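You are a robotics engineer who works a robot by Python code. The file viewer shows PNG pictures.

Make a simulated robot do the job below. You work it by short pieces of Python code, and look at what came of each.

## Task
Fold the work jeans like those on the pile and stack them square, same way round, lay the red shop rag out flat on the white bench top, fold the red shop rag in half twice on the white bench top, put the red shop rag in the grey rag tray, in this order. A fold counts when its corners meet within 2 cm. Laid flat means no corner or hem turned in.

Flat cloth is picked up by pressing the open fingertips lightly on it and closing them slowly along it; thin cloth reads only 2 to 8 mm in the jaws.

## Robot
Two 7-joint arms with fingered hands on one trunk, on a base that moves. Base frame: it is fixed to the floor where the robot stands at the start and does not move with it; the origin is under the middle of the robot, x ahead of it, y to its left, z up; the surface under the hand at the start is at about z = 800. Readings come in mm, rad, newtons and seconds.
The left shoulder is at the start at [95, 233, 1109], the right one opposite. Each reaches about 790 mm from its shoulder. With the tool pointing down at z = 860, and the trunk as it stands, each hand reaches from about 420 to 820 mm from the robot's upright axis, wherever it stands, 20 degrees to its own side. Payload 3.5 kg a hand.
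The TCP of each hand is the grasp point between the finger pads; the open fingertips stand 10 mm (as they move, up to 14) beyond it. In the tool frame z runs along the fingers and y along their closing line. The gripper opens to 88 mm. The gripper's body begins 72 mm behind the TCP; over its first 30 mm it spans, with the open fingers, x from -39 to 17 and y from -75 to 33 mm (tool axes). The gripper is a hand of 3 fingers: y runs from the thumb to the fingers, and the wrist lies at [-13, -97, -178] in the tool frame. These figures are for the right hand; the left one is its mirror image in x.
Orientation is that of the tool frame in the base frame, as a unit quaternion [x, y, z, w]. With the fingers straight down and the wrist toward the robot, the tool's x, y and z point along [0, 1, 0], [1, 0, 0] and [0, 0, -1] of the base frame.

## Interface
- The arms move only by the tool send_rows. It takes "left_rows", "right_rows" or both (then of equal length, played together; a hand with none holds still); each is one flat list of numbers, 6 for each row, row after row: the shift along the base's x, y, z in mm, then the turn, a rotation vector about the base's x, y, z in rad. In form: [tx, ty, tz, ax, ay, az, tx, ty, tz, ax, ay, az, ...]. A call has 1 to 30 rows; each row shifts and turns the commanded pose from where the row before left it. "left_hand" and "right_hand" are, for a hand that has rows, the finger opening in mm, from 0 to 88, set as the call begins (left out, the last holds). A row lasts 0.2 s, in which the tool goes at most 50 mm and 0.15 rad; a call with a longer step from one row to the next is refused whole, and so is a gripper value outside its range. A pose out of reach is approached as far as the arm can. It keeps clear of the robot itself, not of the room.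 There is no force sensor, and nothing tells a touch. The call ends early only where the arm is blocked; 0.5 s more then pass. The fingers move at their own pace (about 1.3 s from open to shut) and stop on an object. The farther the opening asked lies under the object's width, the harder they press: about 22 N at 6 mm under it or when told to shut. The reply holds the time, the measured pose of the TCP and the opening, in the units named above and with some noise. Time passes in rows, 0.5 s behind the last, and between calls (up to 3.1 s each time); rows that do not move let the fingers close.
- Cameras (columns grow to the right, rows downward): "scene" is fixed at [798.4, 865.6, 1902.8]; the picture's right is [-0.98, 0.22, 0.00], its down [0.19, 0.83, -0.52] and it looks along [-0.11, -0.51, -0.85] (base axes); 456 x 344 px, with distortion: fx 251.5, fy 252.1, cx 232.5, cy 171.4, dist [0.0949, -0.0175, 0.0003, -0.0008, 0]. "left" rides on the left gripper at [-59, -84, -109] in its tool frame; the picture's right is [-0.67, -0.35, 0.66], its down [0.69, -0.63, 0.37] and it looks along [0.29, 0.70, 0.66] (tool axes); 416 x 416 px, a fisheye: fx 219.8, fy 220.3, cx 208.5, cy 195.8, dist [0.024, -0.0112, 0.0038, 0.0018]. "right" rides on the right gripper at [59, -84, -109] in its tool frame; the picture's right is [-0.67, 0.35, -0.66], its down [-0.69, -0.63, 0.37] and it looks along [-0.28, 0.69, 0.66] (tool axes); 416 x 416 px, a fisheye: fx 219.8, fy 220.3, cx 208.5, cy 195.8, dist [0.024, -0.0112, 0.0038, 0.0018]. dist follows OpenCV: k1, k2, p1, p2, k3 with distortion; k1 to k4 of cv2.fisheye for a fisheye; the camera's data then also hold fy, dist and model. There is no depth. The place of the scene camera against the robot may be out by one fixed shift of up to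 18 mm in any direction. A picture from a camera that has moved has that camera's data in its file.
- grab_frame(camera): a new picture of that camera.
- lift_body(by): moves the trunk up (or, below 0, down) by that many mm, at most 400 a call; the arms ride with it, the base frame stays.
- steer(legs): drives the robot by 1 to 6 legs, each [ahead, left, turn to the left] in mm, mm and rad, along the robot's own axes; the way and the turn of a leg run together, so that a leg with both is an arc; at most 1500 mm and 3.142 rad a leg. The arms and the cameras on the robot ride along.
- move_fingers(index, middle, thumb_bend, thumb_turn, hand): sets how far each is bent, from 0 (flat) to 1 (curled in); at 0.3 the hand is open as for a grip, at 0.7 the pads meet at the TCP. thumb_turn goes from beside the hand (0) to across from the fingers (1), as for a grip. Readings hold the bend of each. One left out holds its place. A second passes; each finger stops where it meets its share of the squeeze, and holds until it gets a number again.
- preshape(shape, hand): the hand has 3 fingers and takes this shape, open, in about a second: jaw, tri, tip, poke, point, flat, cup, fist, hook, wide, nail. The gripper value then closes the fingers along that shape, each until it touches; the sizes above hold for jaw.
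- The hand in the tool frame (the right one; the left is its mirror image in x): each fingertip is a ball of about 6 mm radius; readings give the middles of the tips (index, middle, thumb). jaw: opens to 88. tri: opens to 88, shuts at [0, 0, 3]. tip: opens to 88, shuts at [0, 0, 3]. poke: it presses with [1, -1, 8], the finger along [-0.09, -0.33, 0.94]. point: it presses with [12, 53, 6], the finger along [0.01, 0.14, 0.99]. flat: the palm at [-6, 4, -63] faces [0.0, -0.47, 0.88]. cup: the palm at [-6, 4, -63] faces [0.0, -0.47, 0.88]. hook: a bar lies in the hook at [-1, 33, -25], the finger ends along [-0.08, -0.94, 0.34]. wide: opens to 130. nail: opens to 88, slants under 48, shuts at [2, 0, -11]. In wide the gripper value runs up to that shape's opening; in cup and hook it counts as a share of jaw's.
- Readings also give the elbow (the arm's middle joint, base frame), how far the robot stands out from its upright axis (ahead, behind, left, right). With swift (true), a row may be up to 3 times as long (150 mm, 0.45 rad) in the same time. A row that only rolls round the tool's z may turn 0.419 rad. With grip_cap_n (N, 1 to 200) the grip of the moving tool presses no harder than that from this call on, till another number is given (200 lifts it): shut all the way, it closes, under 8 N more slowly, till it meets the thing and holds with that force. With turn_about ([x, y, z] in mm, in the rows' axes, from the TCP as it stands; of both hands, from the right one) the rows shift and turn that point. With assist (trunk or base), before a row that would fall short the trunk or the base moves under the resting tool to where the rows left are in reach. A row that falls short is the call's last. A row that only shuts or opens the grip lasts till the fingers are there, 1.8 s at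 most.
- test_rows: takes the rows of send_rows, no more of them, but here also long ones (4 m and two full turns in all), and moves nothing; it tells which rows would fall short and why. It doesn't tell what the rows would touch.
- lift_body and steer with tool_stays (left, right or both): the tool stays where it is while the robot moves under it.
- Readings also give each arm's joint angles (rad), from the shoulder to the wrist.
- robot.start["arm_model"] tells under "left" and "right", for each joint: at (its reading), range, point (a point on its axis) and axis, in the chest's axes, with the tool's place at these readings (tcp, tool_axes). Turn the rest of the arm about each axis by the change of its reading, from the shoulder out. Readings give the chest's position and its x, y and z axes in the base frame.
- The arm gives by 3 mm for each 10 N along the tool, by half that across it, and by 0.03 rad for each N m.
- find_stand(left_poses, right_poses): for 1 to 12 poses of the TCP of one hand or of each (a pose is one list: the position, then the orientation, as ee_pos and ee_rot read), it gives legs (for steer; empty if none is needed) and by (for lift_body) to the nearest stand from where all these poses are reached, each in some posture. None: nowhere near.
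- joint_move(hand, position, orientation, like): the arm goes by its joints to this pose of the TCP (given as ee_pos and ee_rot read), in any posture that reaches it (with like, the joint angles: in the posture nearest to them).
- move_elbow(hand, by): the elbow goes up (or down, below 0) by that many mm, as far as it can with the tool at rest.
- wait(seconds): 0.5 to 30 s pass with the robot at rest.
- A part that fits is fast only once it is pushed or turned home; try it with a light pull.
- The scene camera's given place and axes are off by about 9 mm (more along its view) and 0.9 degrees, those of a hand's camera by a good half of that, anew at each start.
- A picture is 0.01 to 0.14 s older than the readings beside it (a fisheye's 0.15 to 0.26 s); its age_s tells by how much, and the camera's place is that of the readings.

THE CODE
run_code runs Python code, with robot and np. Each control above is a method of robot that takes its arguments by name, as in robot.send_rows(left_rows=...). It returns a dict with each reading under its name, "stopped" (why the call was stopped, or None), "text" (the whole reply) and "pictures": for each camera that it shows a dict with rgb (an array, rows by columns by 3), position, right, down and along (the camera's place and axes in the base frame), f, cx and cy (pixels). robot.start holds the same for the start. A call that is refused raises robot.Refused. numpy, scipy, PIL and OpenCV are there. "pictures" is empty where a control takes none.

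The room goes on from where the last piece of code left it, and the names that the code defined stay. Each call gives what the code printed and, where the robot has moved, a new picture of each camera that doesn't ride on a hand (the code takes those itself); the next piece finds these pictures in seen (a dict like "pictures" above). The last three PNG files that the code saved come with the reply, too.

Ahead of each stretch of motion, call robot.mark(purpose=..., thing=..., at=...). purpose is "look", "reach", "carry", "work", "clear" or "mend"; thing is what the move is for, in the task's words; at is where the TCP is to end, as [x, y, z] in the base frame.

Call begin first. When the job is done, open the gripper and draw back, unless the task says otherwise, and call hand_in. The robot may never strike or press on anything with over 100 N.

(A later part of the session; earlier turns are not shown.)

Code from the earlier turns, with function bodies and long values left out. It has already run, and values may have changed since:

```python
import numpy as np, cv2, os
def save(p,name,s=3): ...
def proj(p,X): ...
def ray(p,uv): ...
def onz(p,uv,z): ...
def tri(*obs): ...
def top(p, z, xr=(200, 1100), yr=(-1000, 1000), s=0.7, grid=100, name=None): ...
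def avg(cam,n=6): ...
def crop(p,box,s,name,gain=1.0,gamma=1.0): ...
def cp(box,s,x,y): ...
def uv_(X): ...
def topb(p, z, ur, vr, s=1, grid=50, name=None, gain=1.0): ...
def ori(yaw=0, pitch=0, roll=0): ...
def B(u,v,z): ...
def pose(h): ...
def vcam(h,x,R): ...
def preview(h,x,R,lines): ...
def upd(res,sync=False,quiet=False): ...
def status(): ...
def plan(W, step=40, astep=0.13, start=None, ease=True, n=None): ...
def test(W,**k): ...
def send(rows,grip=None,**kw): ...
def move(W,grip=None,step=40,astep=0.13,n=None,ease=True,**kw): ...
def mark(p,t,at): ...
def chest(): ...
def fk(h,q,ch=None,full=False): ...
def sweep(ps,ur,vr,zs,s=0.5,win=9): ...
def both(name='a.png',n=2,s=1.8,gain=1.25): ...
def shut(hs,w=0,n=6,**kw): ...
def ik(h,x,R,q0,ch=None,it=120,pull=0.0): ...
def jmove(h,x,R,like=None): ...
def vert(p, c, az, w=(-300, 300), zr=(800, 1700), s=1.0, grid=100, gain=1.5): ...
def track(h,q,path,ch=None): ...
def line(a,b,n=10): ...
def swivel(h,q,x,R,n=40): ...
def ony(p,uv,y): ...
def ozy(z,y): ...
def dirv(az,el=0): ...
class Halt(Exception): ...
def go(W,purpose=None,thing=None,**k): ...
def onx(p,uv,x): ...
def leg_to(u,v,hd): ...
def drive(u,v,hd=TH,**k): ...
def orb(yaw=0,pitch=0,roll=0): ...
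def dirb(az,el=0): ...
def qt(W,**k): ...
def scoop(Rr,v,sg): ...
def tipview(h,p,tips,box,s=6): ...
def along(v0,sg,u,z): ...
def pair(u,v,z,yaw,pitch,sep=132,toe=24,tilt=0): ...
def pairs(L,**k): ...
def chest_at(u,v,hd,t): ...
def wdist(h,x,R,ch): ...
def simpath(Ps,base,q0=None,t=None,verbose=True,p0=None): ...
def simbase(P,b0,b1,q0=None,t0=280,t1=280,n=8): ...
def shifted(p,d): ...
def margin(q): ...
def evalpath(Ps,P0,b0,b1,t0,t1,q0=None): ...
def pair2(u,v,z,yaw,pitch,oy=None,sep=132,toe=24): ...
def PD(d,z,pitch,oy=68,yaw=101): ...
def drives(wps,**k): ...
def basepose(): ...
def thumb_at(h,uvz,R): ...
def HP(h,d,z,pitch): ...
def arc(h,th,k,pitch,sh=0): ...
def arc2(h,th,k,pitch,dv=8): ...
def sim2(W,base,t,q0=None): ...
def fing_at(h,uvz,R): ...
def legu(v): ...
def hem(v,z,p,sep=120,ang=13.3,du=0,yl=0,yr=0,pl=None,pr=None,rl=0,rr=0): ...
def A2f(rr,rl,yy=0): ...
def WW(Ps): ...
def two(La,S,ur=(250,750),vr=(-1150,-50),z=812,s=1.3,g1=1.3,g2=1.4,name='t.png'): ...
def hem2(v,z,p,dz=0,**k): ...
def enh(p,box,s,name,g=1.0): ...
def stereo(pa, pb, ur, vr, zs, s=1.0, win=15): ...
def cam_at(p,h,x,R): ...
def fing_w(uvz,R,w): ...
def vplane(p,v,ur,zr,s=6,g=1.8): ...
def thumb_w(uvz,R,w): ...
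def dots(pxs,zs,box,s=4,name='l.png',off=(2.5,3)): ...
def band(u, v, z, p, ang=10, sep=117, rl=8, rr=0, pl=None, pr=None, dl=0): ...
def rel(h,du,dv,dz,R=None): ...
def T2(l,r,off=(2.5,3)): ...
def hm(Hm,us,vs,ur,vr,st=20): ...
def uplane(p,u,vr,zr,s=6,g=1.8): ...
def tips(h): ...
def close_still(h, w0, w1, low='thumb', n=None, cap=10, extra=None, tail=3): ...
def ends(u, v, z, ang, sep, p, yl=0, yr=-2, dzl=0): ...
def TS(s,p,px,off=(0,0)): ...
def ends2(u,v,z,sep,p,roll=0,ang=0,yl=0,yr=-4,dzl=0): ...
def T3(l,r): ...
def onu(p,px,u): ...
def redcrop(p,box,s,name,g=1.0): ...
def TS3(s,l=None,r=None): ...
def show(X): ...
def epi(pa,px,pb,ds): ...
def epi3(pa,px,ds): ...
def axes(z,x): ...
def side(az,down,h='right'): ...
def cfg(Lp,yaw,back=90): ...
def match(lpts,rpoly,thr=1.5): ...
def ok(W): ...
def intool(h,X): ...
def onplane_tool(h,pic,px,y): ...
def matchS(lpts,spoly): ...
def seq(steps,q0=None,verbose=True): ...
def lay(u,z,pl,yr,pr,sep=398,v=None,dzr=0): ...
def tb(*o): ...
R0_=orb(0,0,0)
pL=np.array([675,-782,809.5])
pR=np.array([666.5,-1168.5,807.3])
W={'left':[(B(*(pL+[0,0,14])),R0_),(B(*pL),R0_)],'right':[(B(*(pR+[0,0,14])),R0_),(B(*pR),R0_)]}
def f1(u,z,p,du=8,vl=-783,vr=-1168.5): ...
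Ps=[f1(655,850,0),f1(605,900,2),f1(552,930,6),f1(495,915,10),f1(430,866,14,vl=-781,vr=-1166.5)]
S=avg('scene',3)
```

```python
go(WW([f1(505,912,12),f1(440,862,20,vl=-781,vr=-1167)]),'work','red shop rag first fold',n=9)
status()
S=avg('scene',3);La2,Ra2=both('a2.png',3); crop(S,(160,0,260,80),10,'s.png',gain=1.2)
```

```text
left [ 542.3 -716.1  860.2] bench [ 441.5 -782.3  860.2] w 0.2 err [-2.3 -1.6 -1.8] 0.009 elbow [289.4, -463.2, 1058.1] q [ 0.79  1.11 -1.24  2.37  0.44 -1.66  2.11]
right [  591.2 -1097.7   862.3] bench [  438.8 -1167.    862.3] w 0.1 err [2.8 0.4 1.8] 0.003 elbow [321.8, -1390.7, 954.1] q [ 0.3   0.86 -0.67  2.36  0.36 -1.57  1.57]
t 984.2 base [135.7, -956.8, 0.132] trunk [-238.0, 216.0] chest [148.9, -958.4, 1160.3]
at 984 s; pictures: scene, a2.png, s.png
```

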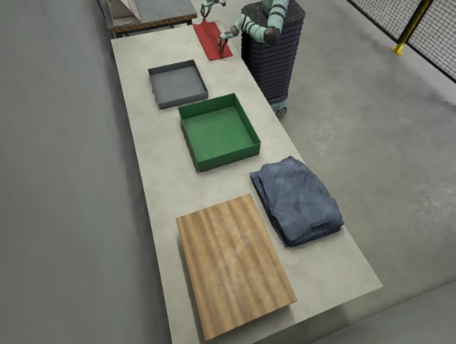

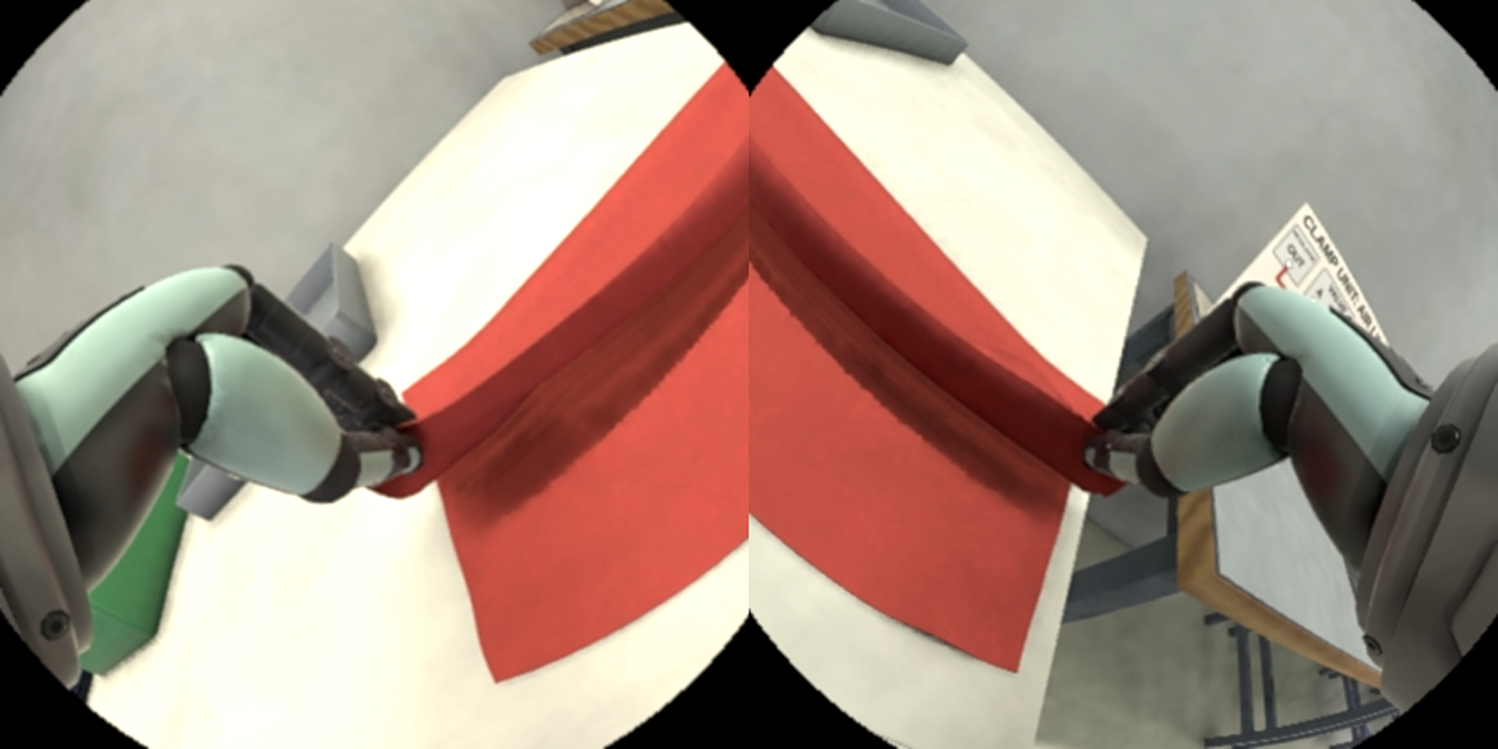

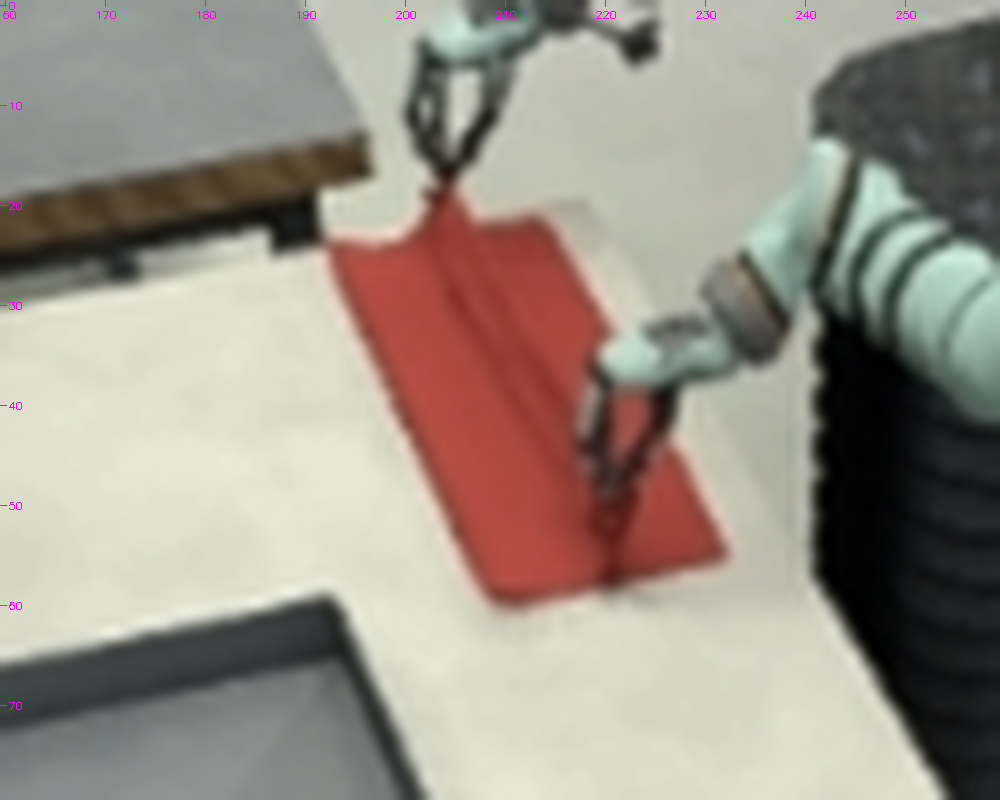

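```python
topb(La2,802,(310,580),(-1000,-700),s=3.3,name='l.png',gain=0.9)
topb(Ra2,802,(310,580),(-1250,-950),s=3.3,name='r.png',gain=0.9)
print(np.round(uv_(onz(La2,(276,379.5),802))),np.round(uv_(onz(Ra2,(149.4,374),802))))
crop(La2,(180,190,290,300),9,'a2.png',gain=1.4)
```

```text
[ 355. -762.  802.] [  360. -1192.   802.]
at 984 s; pictures: l.png, r.png, a2.png
```

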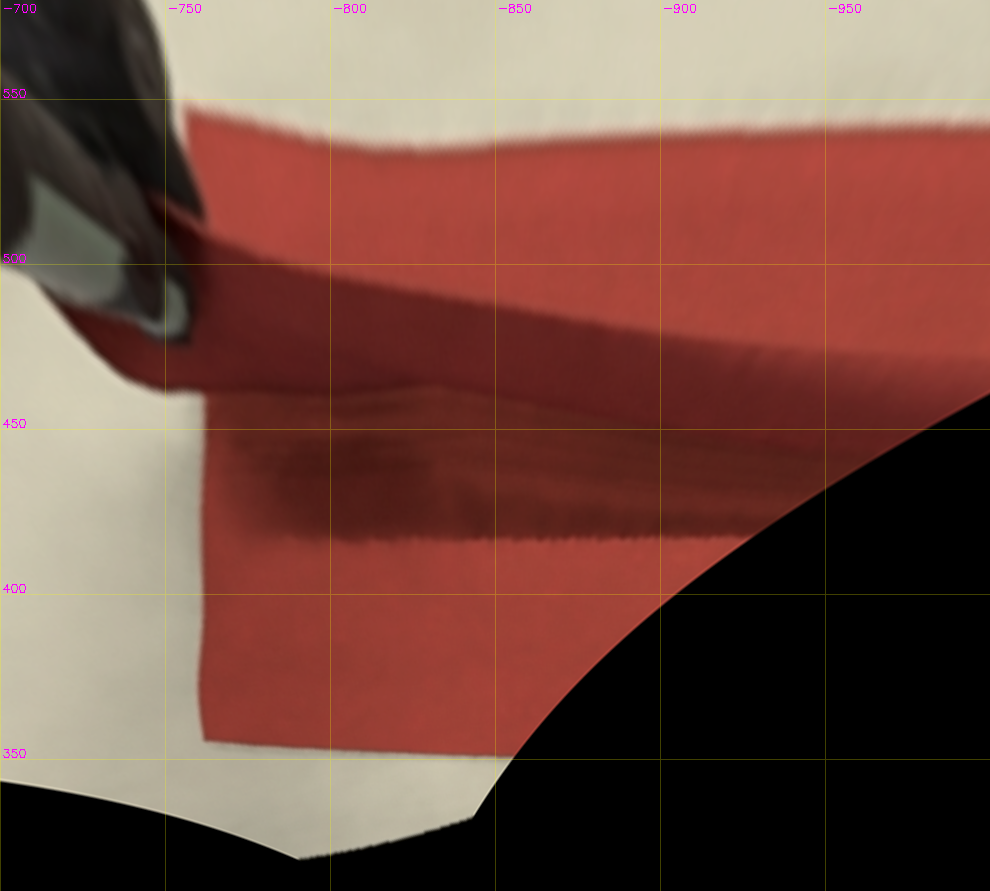

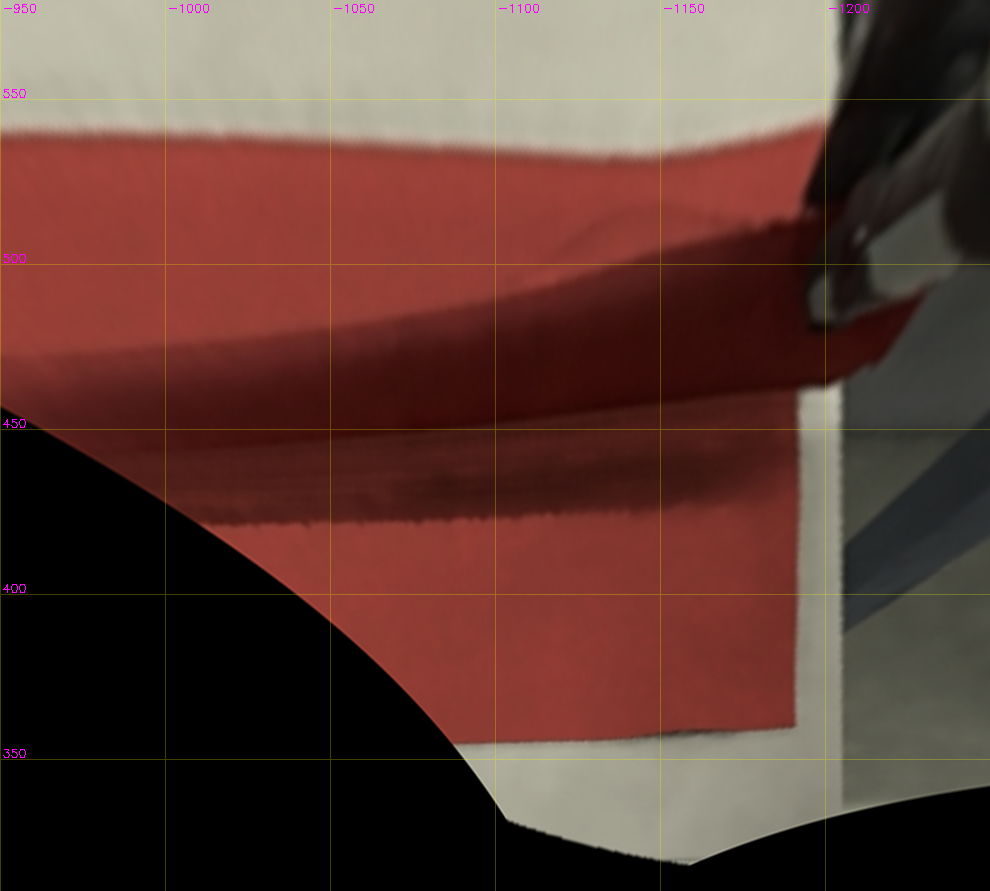

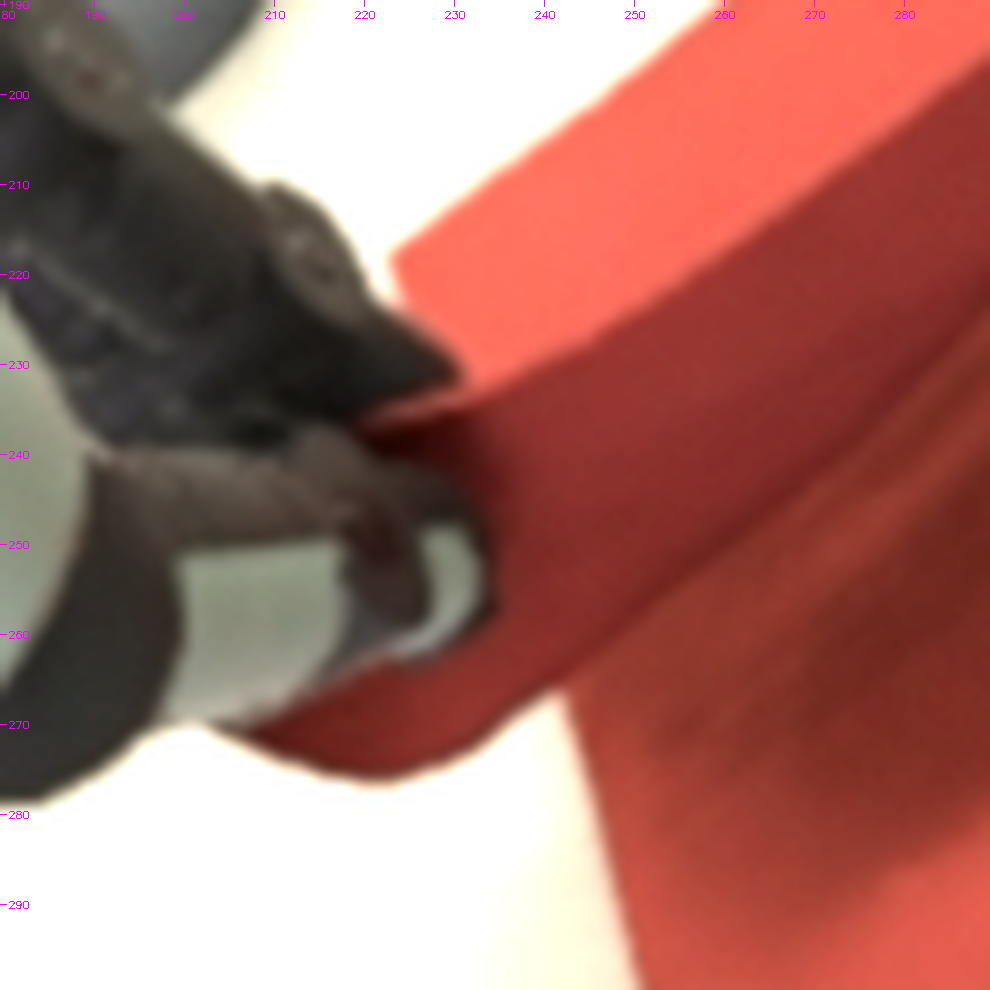

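```python
Rp=orb(0,20,0)
W={'left':[(B(415,-781,835),Rp),(B(396,-781.5,818),Rp)],'right':[(B(413,-1169,832),Rp),(B(396,-1170.5,814.5),Rp)]}
go(W,'work','red shop rag first fold',n=6)
status()
S=avg('scene',3);La2,Ra2=both('a2.png',3); crop(S,(160,0,260,80),10,'s.png',gain=1.2)
```

```text
left [ 496.3 -720.2  817.6] bench [ 395.3 -780.2  817.6] w 0.2 err [-0.8  1.2 -0.4] 0.007 elbow [264.0, -463.8, 1022.5] q [ 0.65  1.08 -1.33  2.38  0.23 -1.69  2.18]
right [  551.9 -1105.    816. ] bench [  398.9 -1169.    816. ] w 0.1 err [2.6 1.9 1.5] 0.003 elbow [286.3, -1398.0, 948.6] q [ 0.16  0.88 -0.77  2.35  0.12 -1.45  1.63]
t 986.1 base [135.7, -956.8, 0.132] trunk [-238.0, 216.0] chest [149.0, -959.1, 1160.5]
at 986 s; pictures: scene, a2.png, s.png
```

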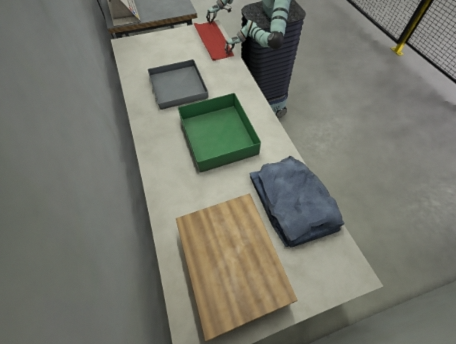

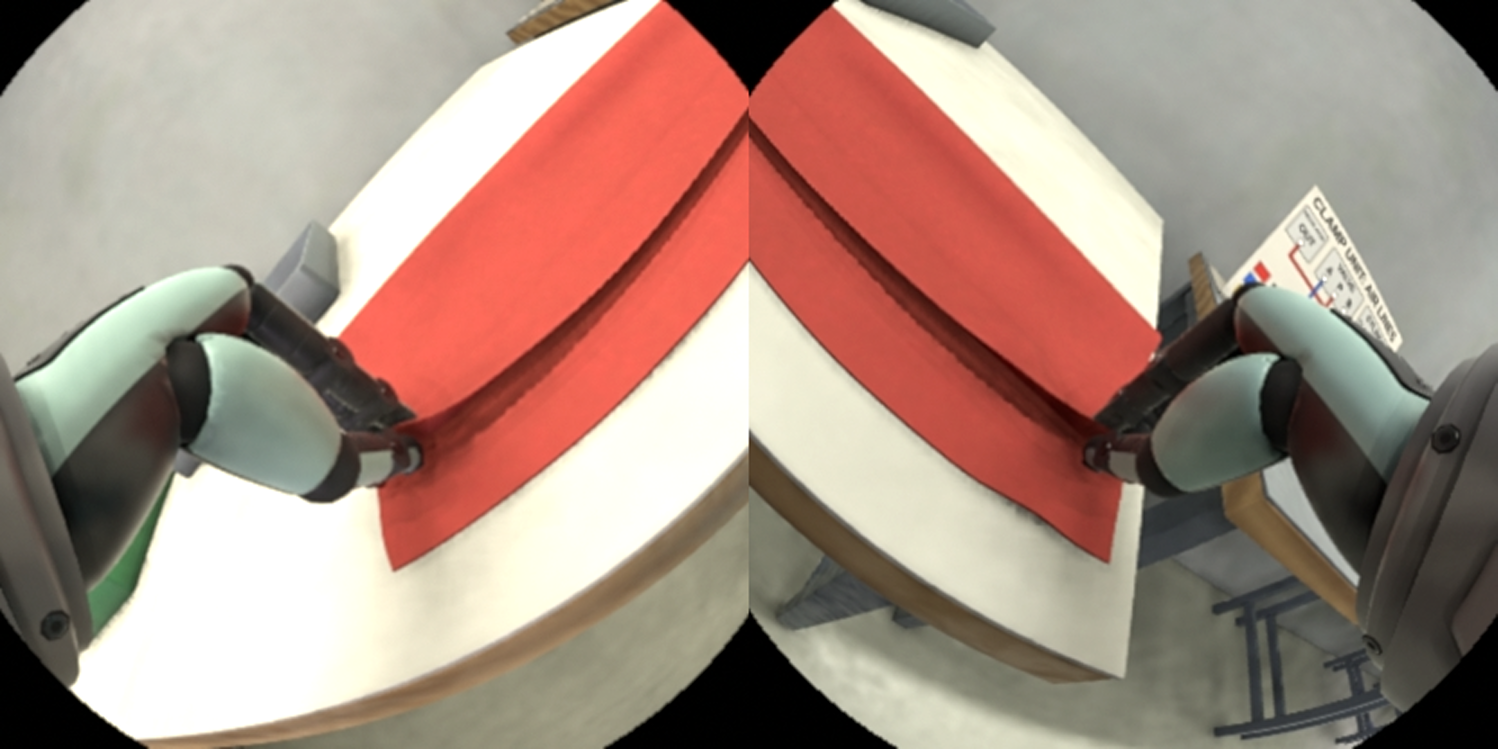

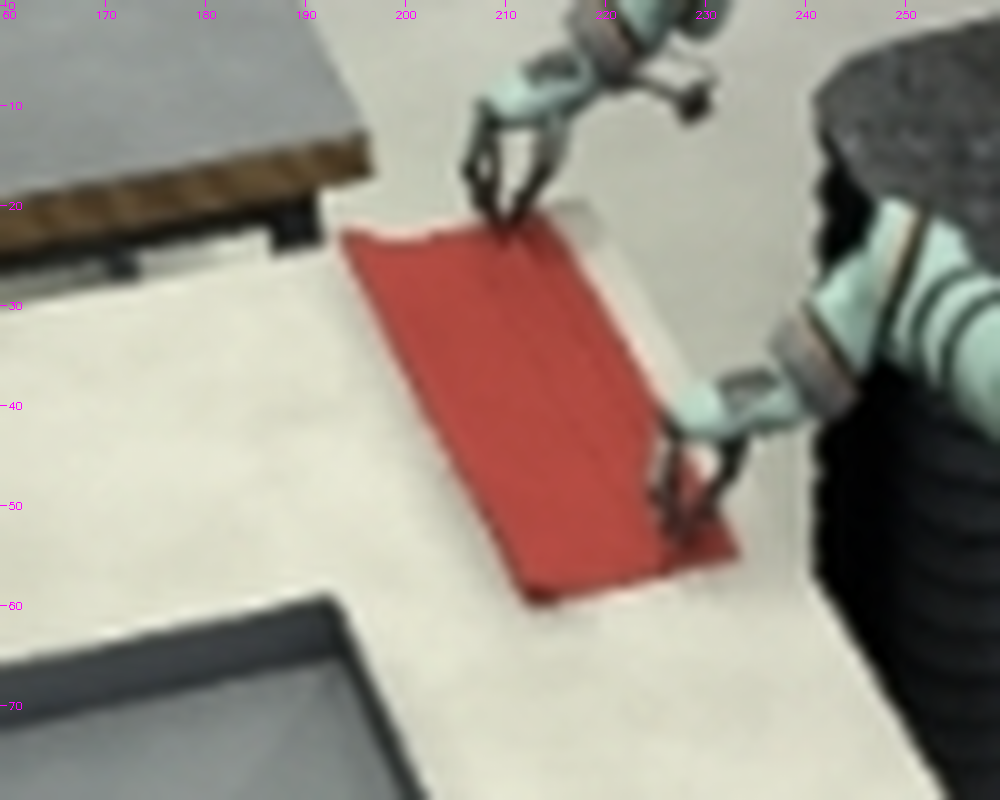

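```python
topb(La2,803,(300,580),(-1020,-720),s=3.3,name='l.png',gain=0.9)
topb(Ra2,803,(300,580),(-1230,-930),s=3.3,name='r.png',gain=0.9)
print(np.round(uv_(onz(La2,(394/1.8,571/1.8),802))),np.round(uv_(onz(Ra2,((1110-749)/1.8,563/1.8),802))))
# loop height from both cameras
print(tb((La2,(660/1.8,2/1.8)),(Ra2,((1160-749)/1.8,335/1.8))))
```

```text
[ 348. -761.  802.] [  355. -1190.   802.]
(array([  631. , -1232.7,   780.5]), [2.2, 2.2])
at 986 s; pictures: l.png, r.png
```

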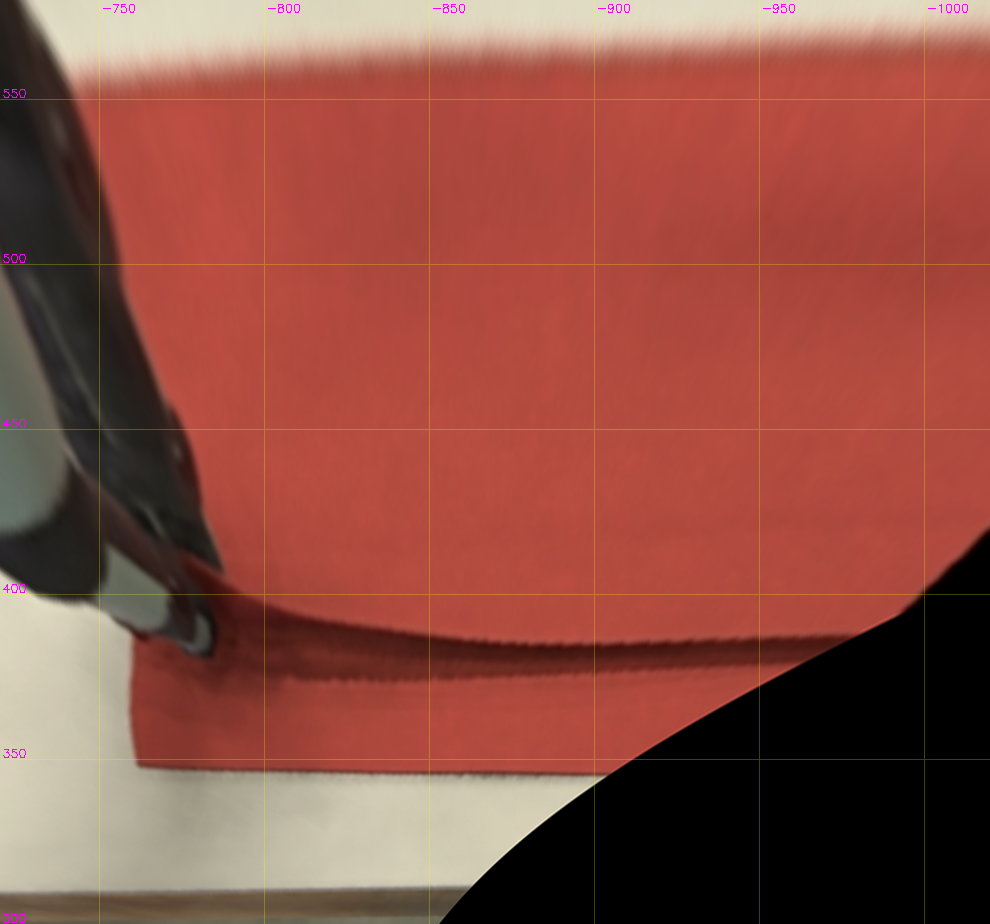

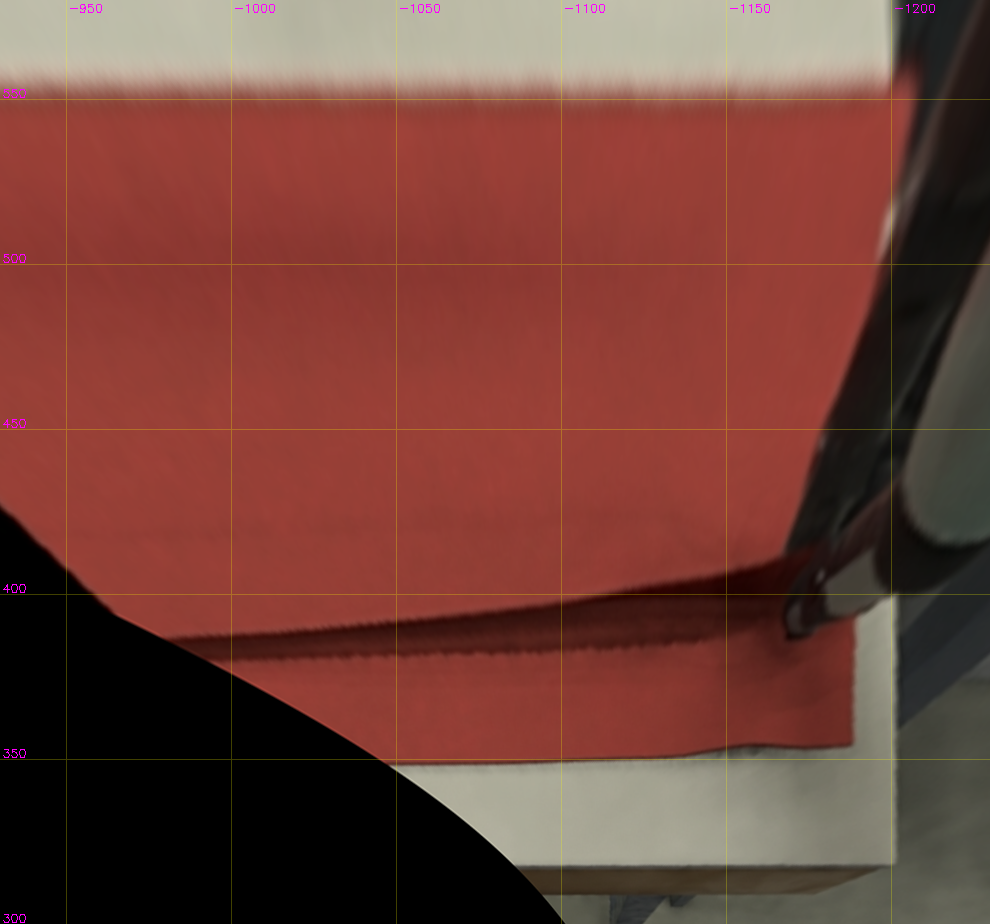

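```python
W={'left':[(B(386,-781.5,825),Rp)],'right':[(B(386,-1170.5,822),Rp)]}
go(W,'work','red shop rag first fold',grip={'left':42,'right':42},n=4,ease=False)
status()
S=avg('scene',3);La2,Ra2=both('a2.png',3); crop(S,(160,0,260,80),10,'s.png',gain=1.2)
```

```text
left [ 486.9 -723.4  824.8] bench [ 385.6 -782.1  824.8] w 41.2 err [-0.3 -0.7 -0.2] 0.009 elbow [261.4, -462.1, 1027.3] q [ 0.64  1.08 -1.34  2.42  0.23 -1.73  2.2 ]
right [  542.6 -1106.8   822.4] bench [  389.4 -1169.5   822.4] w 42.0 err [3.2 1.4 0.4] 0.003 elbow [279.5, -1402.2, 949.8] q [ 0.13  0.88 -0.76  2.39  0.12 -1.47  1.63]
t 987.5 base [135.7, -956.8, 0.132] trunk [-238.0, 216.0] chest [149.3, -959.4, 1163.3]
at 988 s; pictures: scene, a2.png, s.png
```

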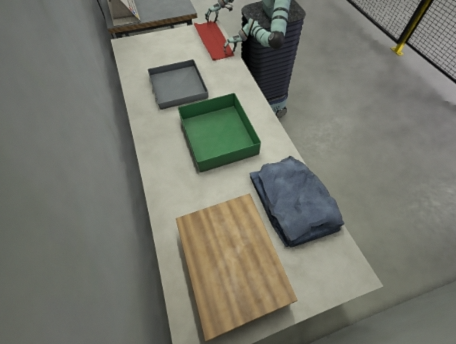

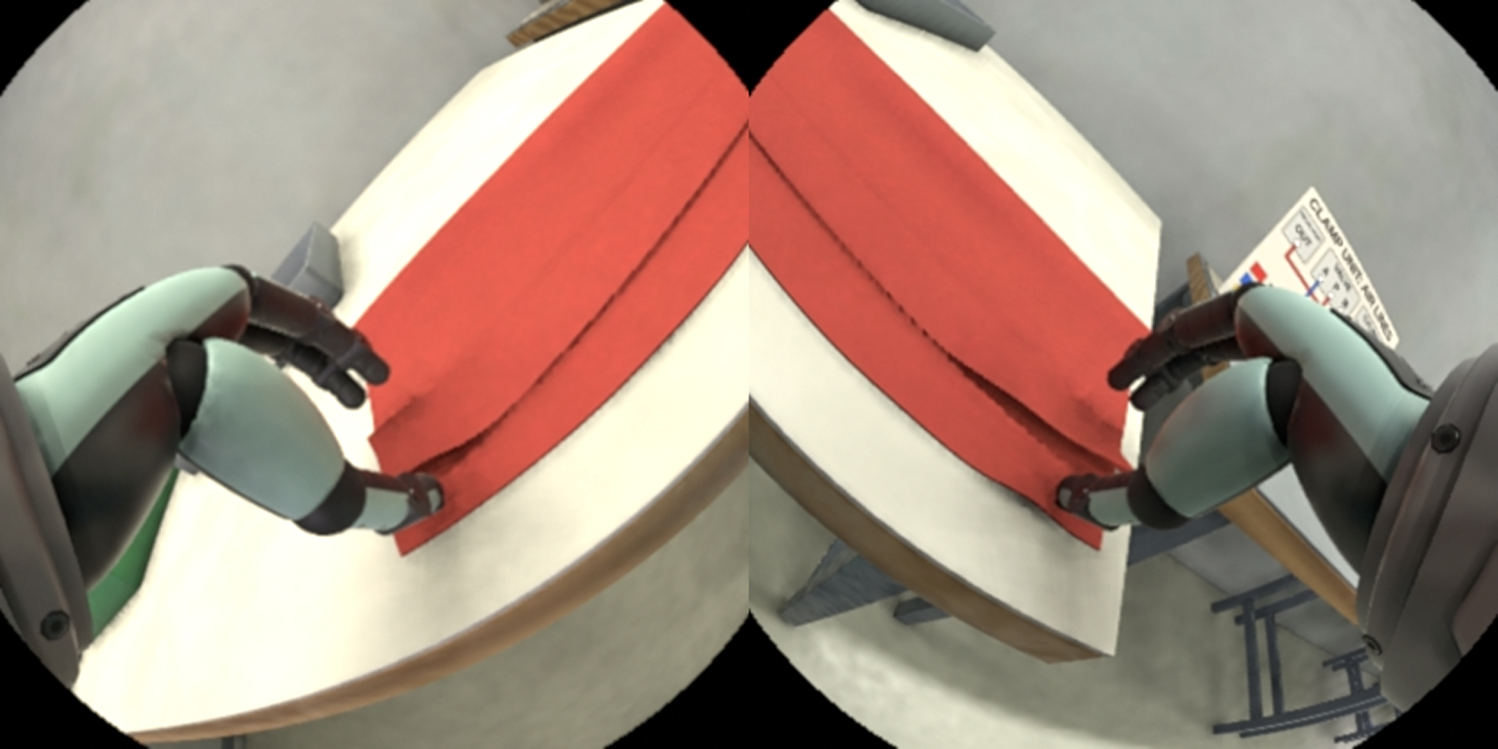

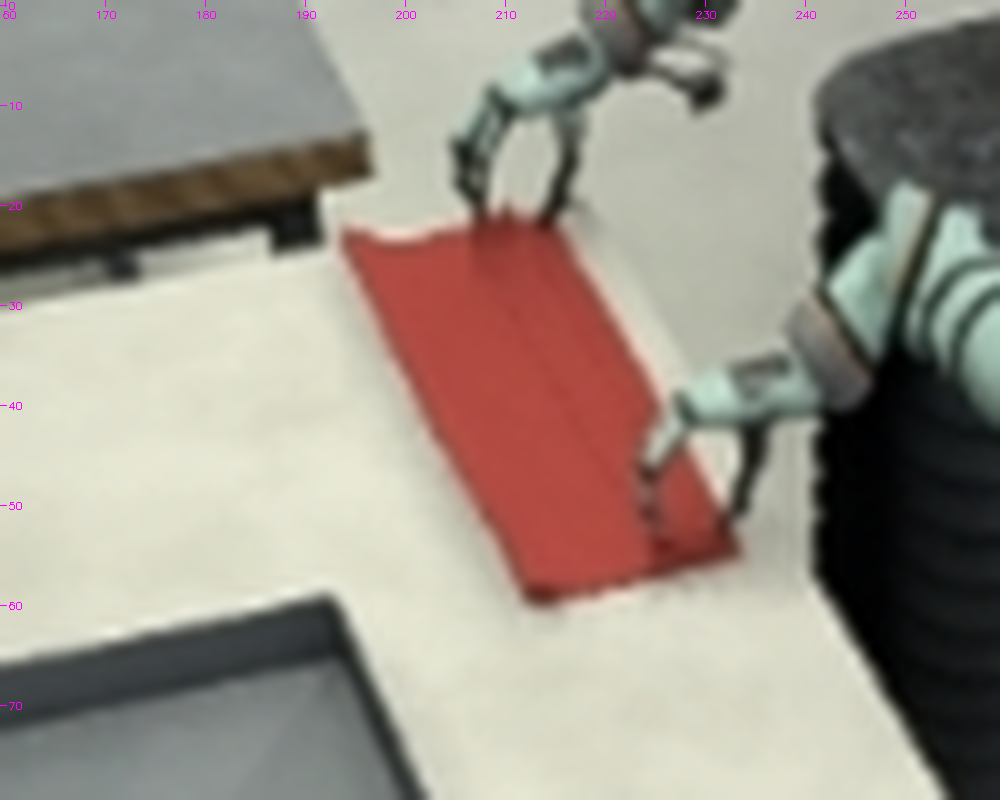

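```python
La2=avg('left',12);Ra2=avg('right',12);S=avg('scene',16)
def enhR(p,box,s,name,lo=None,hi=None):
    x0,y0,x1,y1=box; im=np.asarray(p['rgb'],float)[y0:y1,x0:x1]
    r=im[...,0]; m=(r>im[...,1]*1.5)
    lo=np.percentile(r[m],2) if lo is None else lo; hi=np.percentile(r[m],99) if hi is None else hi
    g=np.clip((r-lo)/(hi-lo),0,1)*255
    out=np.dstack([g,g*0.8,g*0.8]); out[~m]=im[~m]*np.array([0.3,0.5,0.8])
    q=dict(p); full=np.zeros_like(np.asarray(p['rgb'],float)); full[y0:y1,x0:x1]=out; q['rgb']=full
    crop(q,box,s,name)
enhR(La2,(180,150,340,320),6,'l.png'); enhR(Ra2,(80,150,240,320),6,'r.png'); enhR(S,(185,12,240,66),18,'s.png')
```

```text
at 988 s; pictures: l.png, r.png, s.png
```

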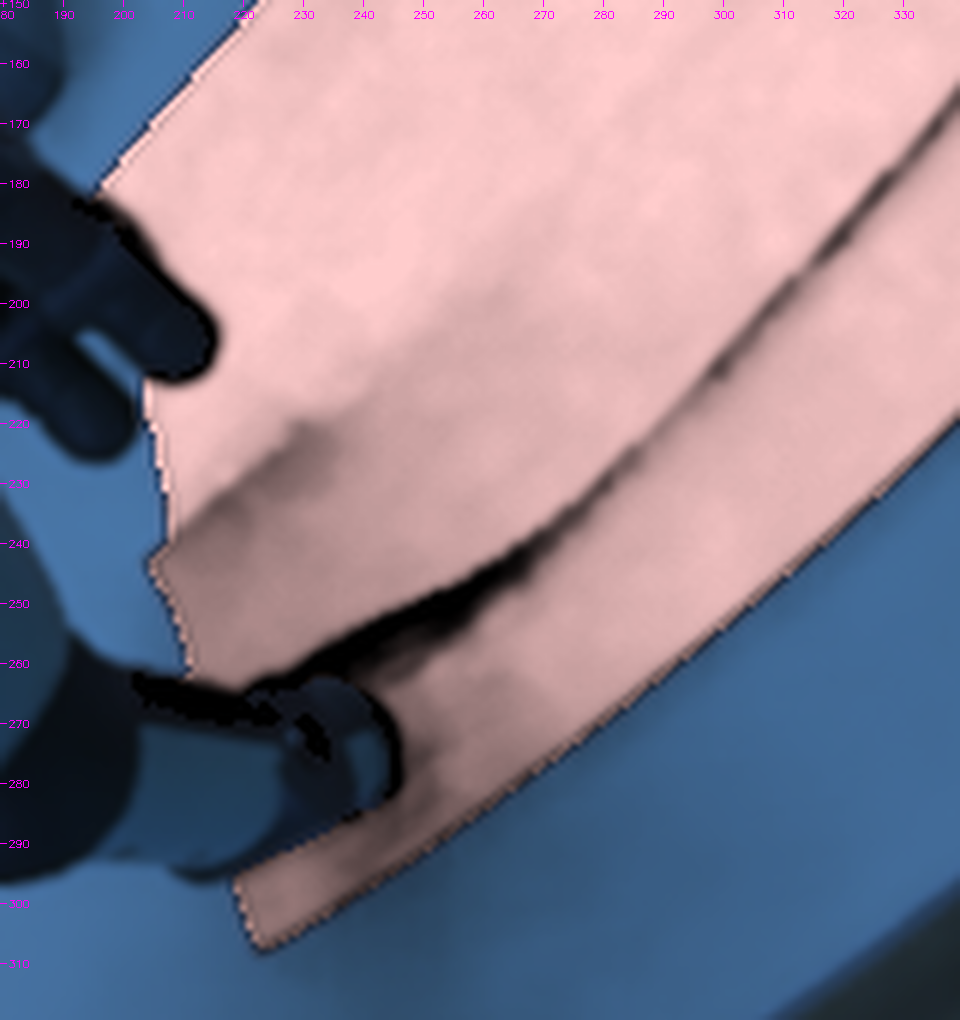

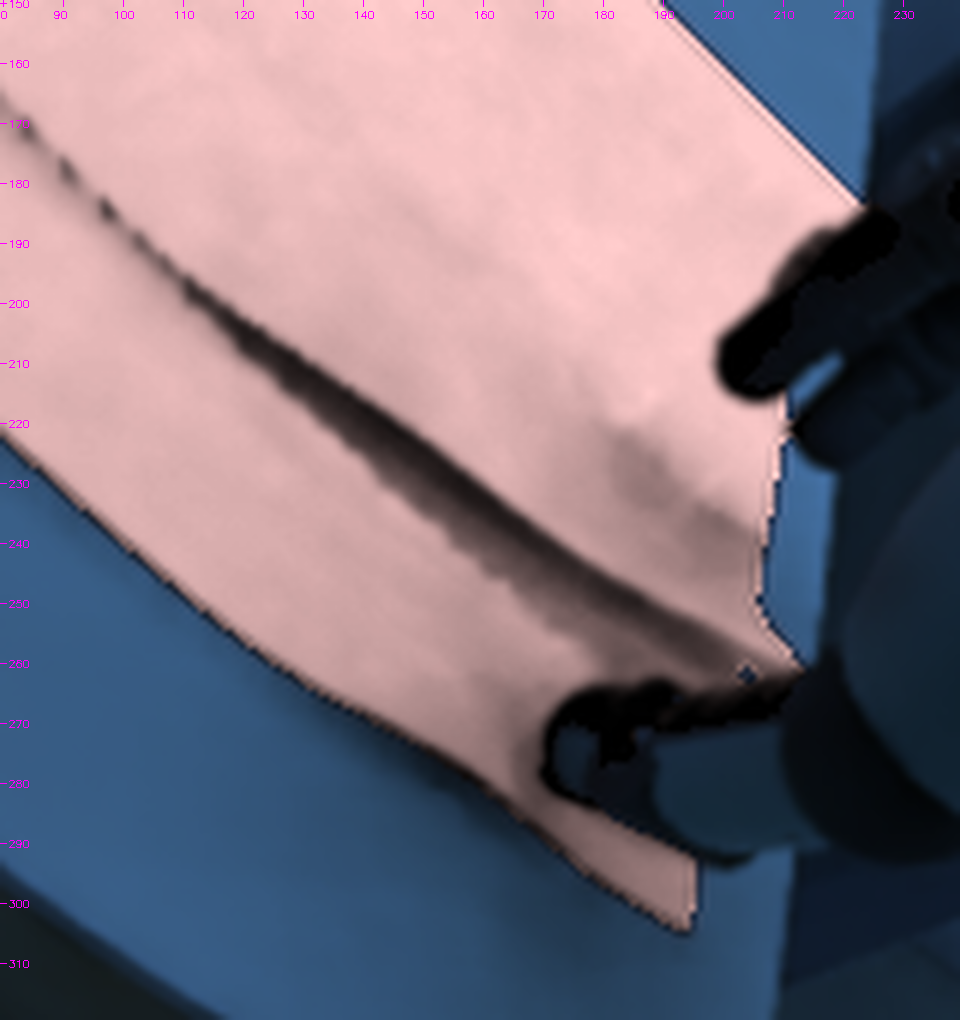

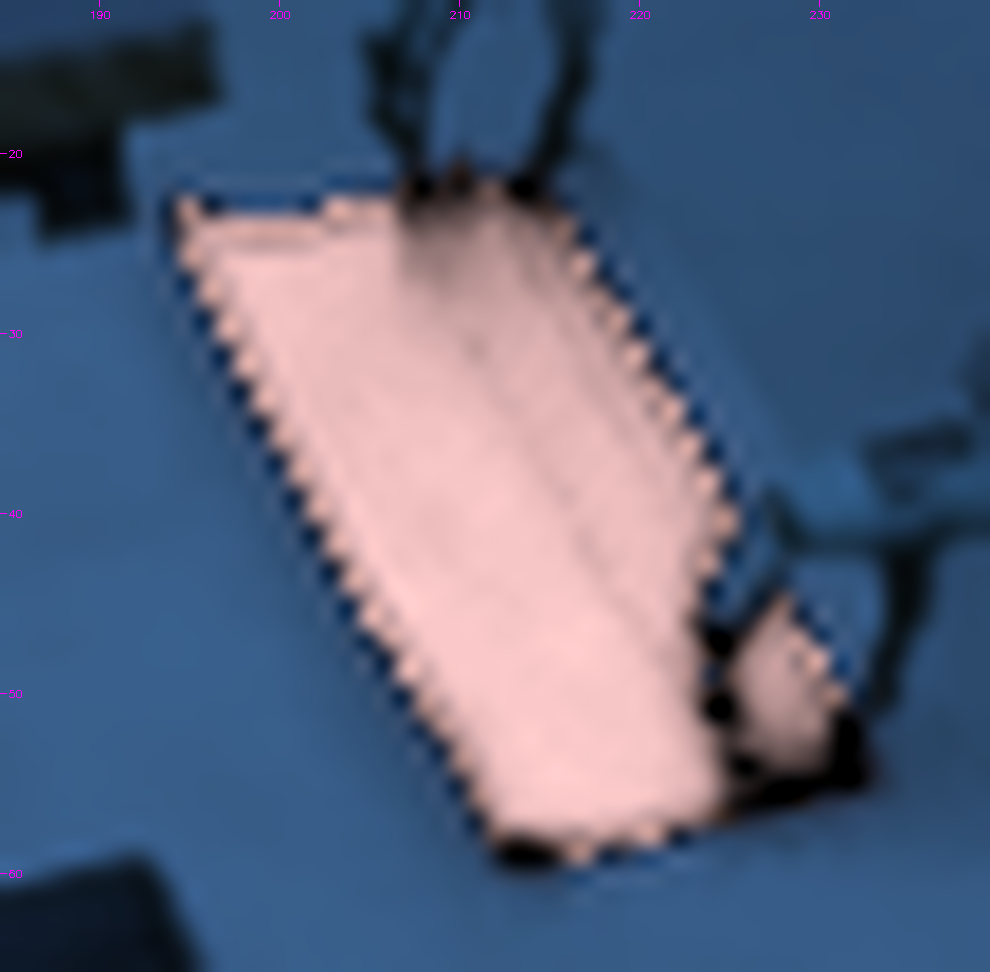

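```python
S=avg('scene',10)
crop(S,(185,12,245,66),16,'s.png',gain=1.2)
oL=np.array([233.3,55.2])-proj(S,B(348,-761,802)); oR=np.array([214.5,21.0])-proj(S,B(355,-1190,802)); print(oL,oR)
for px,o in [((211.6,58.5),oL),((213.5,60),oL),((193.7,22.8),oR),((203,42),(oL+oR)/2)]:
    print(px,[np.round(uv_(onz(S,np.array(px)-o,z))) for z in (802,812,822)])
for px in [(204,243),(232,219),(213,266),(260,246),(300,208)]: print('L',px,[np.round(uv_(onz(La2,px,z))) for z in (806,815)])
for px in [(206,240),(183,220),(213,261),(150,222),(110,196)]: print('R',px,[np.round(uv_(onz(Ra2,px,z))) for z in (806,815)])
```

```text
[ 1.00389375 -0.16832529] [ 2.51283317 -0.72756639]
(211.6, 58.5) [array([ 500., -779.,  802.]), array([ 504., -765.,  812.]), array([ 508., -751.,  822.])]
(213.5, 60) [array([ 493., -759.,  802.]), array([ 497., -746.,  812.]), array([ 501., -732.,  822.])]
(193.7, 22.8) [array([  512., -1220.,   802.]), array([  515., -1202.,   812.]), array([  519., -1184.,   822.])]
(203, 42) [array([ 508., -973.,  802.]), array([ 512., -957.,  812.]), array([ 515., -941.,  822.])]
L (204, 243) [array([ 414., -757.,  806.]), array([ 399., -766.,  815.])]
L (232, 219) [array([ 411., -791.,  806.]), array([ 397., -796.,  815.])]
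L (213, 266) [array([ 382., -763.,  806.]), array([ 371., -771.,  815.])]
L (260, 246) [array([ 366., -804.,  806.]), array([ 357., -807.,  815.])]
L (300, 208) [array([ 368., -837.,  806.]), array([ 358., -838.,  815.])]
R (206, 240) [array([  414., -1187.,   806.]), array([  400., -1179.,   815.])]
R (183, 220) [array([  413., -1160.,   806.]), array([  399., -1156.,   815.])]
R (213, 261) [array([  398., -1198.,   806.]), array([  386., -1189.,   815.])]
R (150, 222) [array([  384., -1138.,   806.]), array([  373., -1135.,   815.])]
R (110, 196) [array([  376., -1108.,   806.]), array([  366., -1108.,   815.])]
at 988 s; pictures: s.png
```

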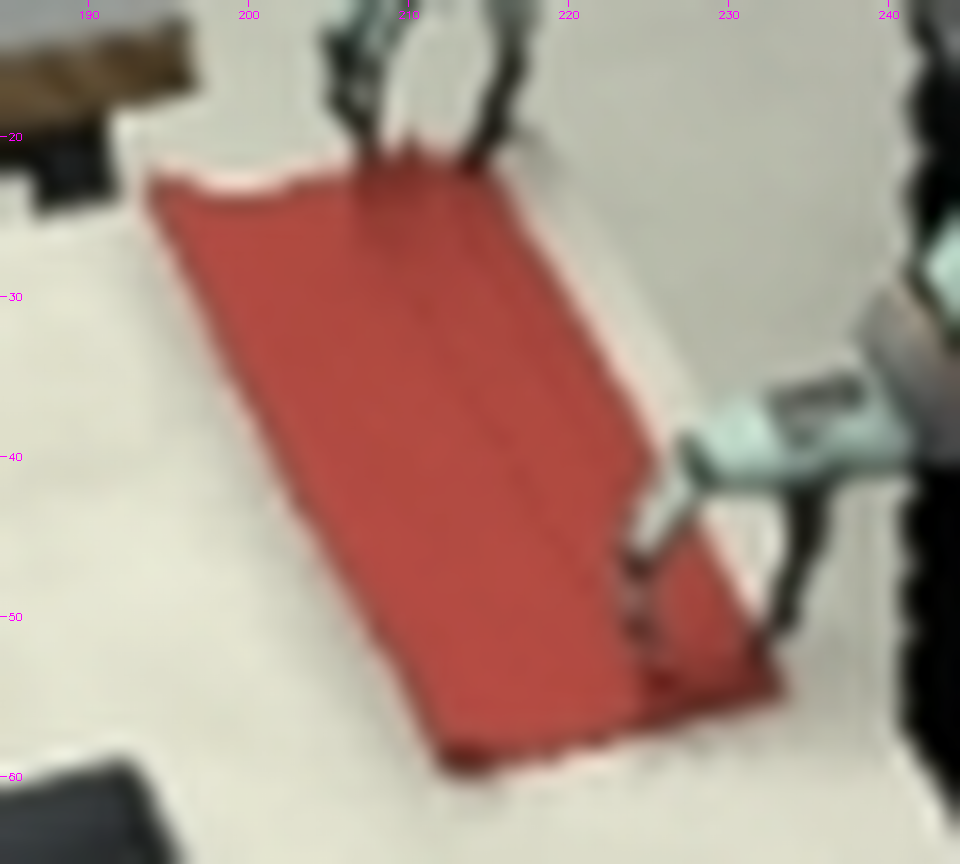

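```python
Rq=orb(0,8,0)
def pr2(u,z,vl=-850,vr=-1100,R=None): 
    R=R or Rq
    return {'left':(B(u,vl,z+1.2),R),'right':(B(u-2.5,vr,z-1.2),R)}
Ps=[{'left':(B(392,-786,862),Rp),'right':(B(392,-1166,860),Rp)},pr2(465,862,-835,-1115),pr2(486,835),pr2(488,809)]
Ps2=[pr2(346,809)]
print(qt(WW(Ps+Ps2),n=24))
mark('mend','red shop rag turned-back hem',B(488,-850,810))
go(WW(Ps[:1]),n=3,ease=False)
go(WW(Ps[1:]),grip={'left':10,'right':10},n=10)
status()
S=avg('scene',3);La2,Ra2=both('a2.png',3); crop(S,(160,0,260,80),10,'s.png',gain=1.2)
```

```text
every row is in reach
left [ 596.  -778.3  812.3] bench [ 486.3 -851.1  812.3] w 10.0 err [-1.5 -1.3  2.1] 0.005 elbow [360.2, -524.2, 1019.2] q [ 0.92  0.81 -1.23  2.01  0.69 -1.61  1.97]
right [  629.6 -1022.9   811.9] bench [  486.9 -1098.    811.9] w 9.5 err [1.1 2.1 4.1] 0.01 elbow [382.4, -1304.1, 927.4] q [ 0.52  0.58 -0.74  2.    0.55 -1.67  1.52]
t 991.0 base [135.6, -956.8, 0.132] trunk [-238.0, 216.0] chest [146.7, -958.3, 1163.0]
at 991 s; pictures: scene, a2.png, s.png
```

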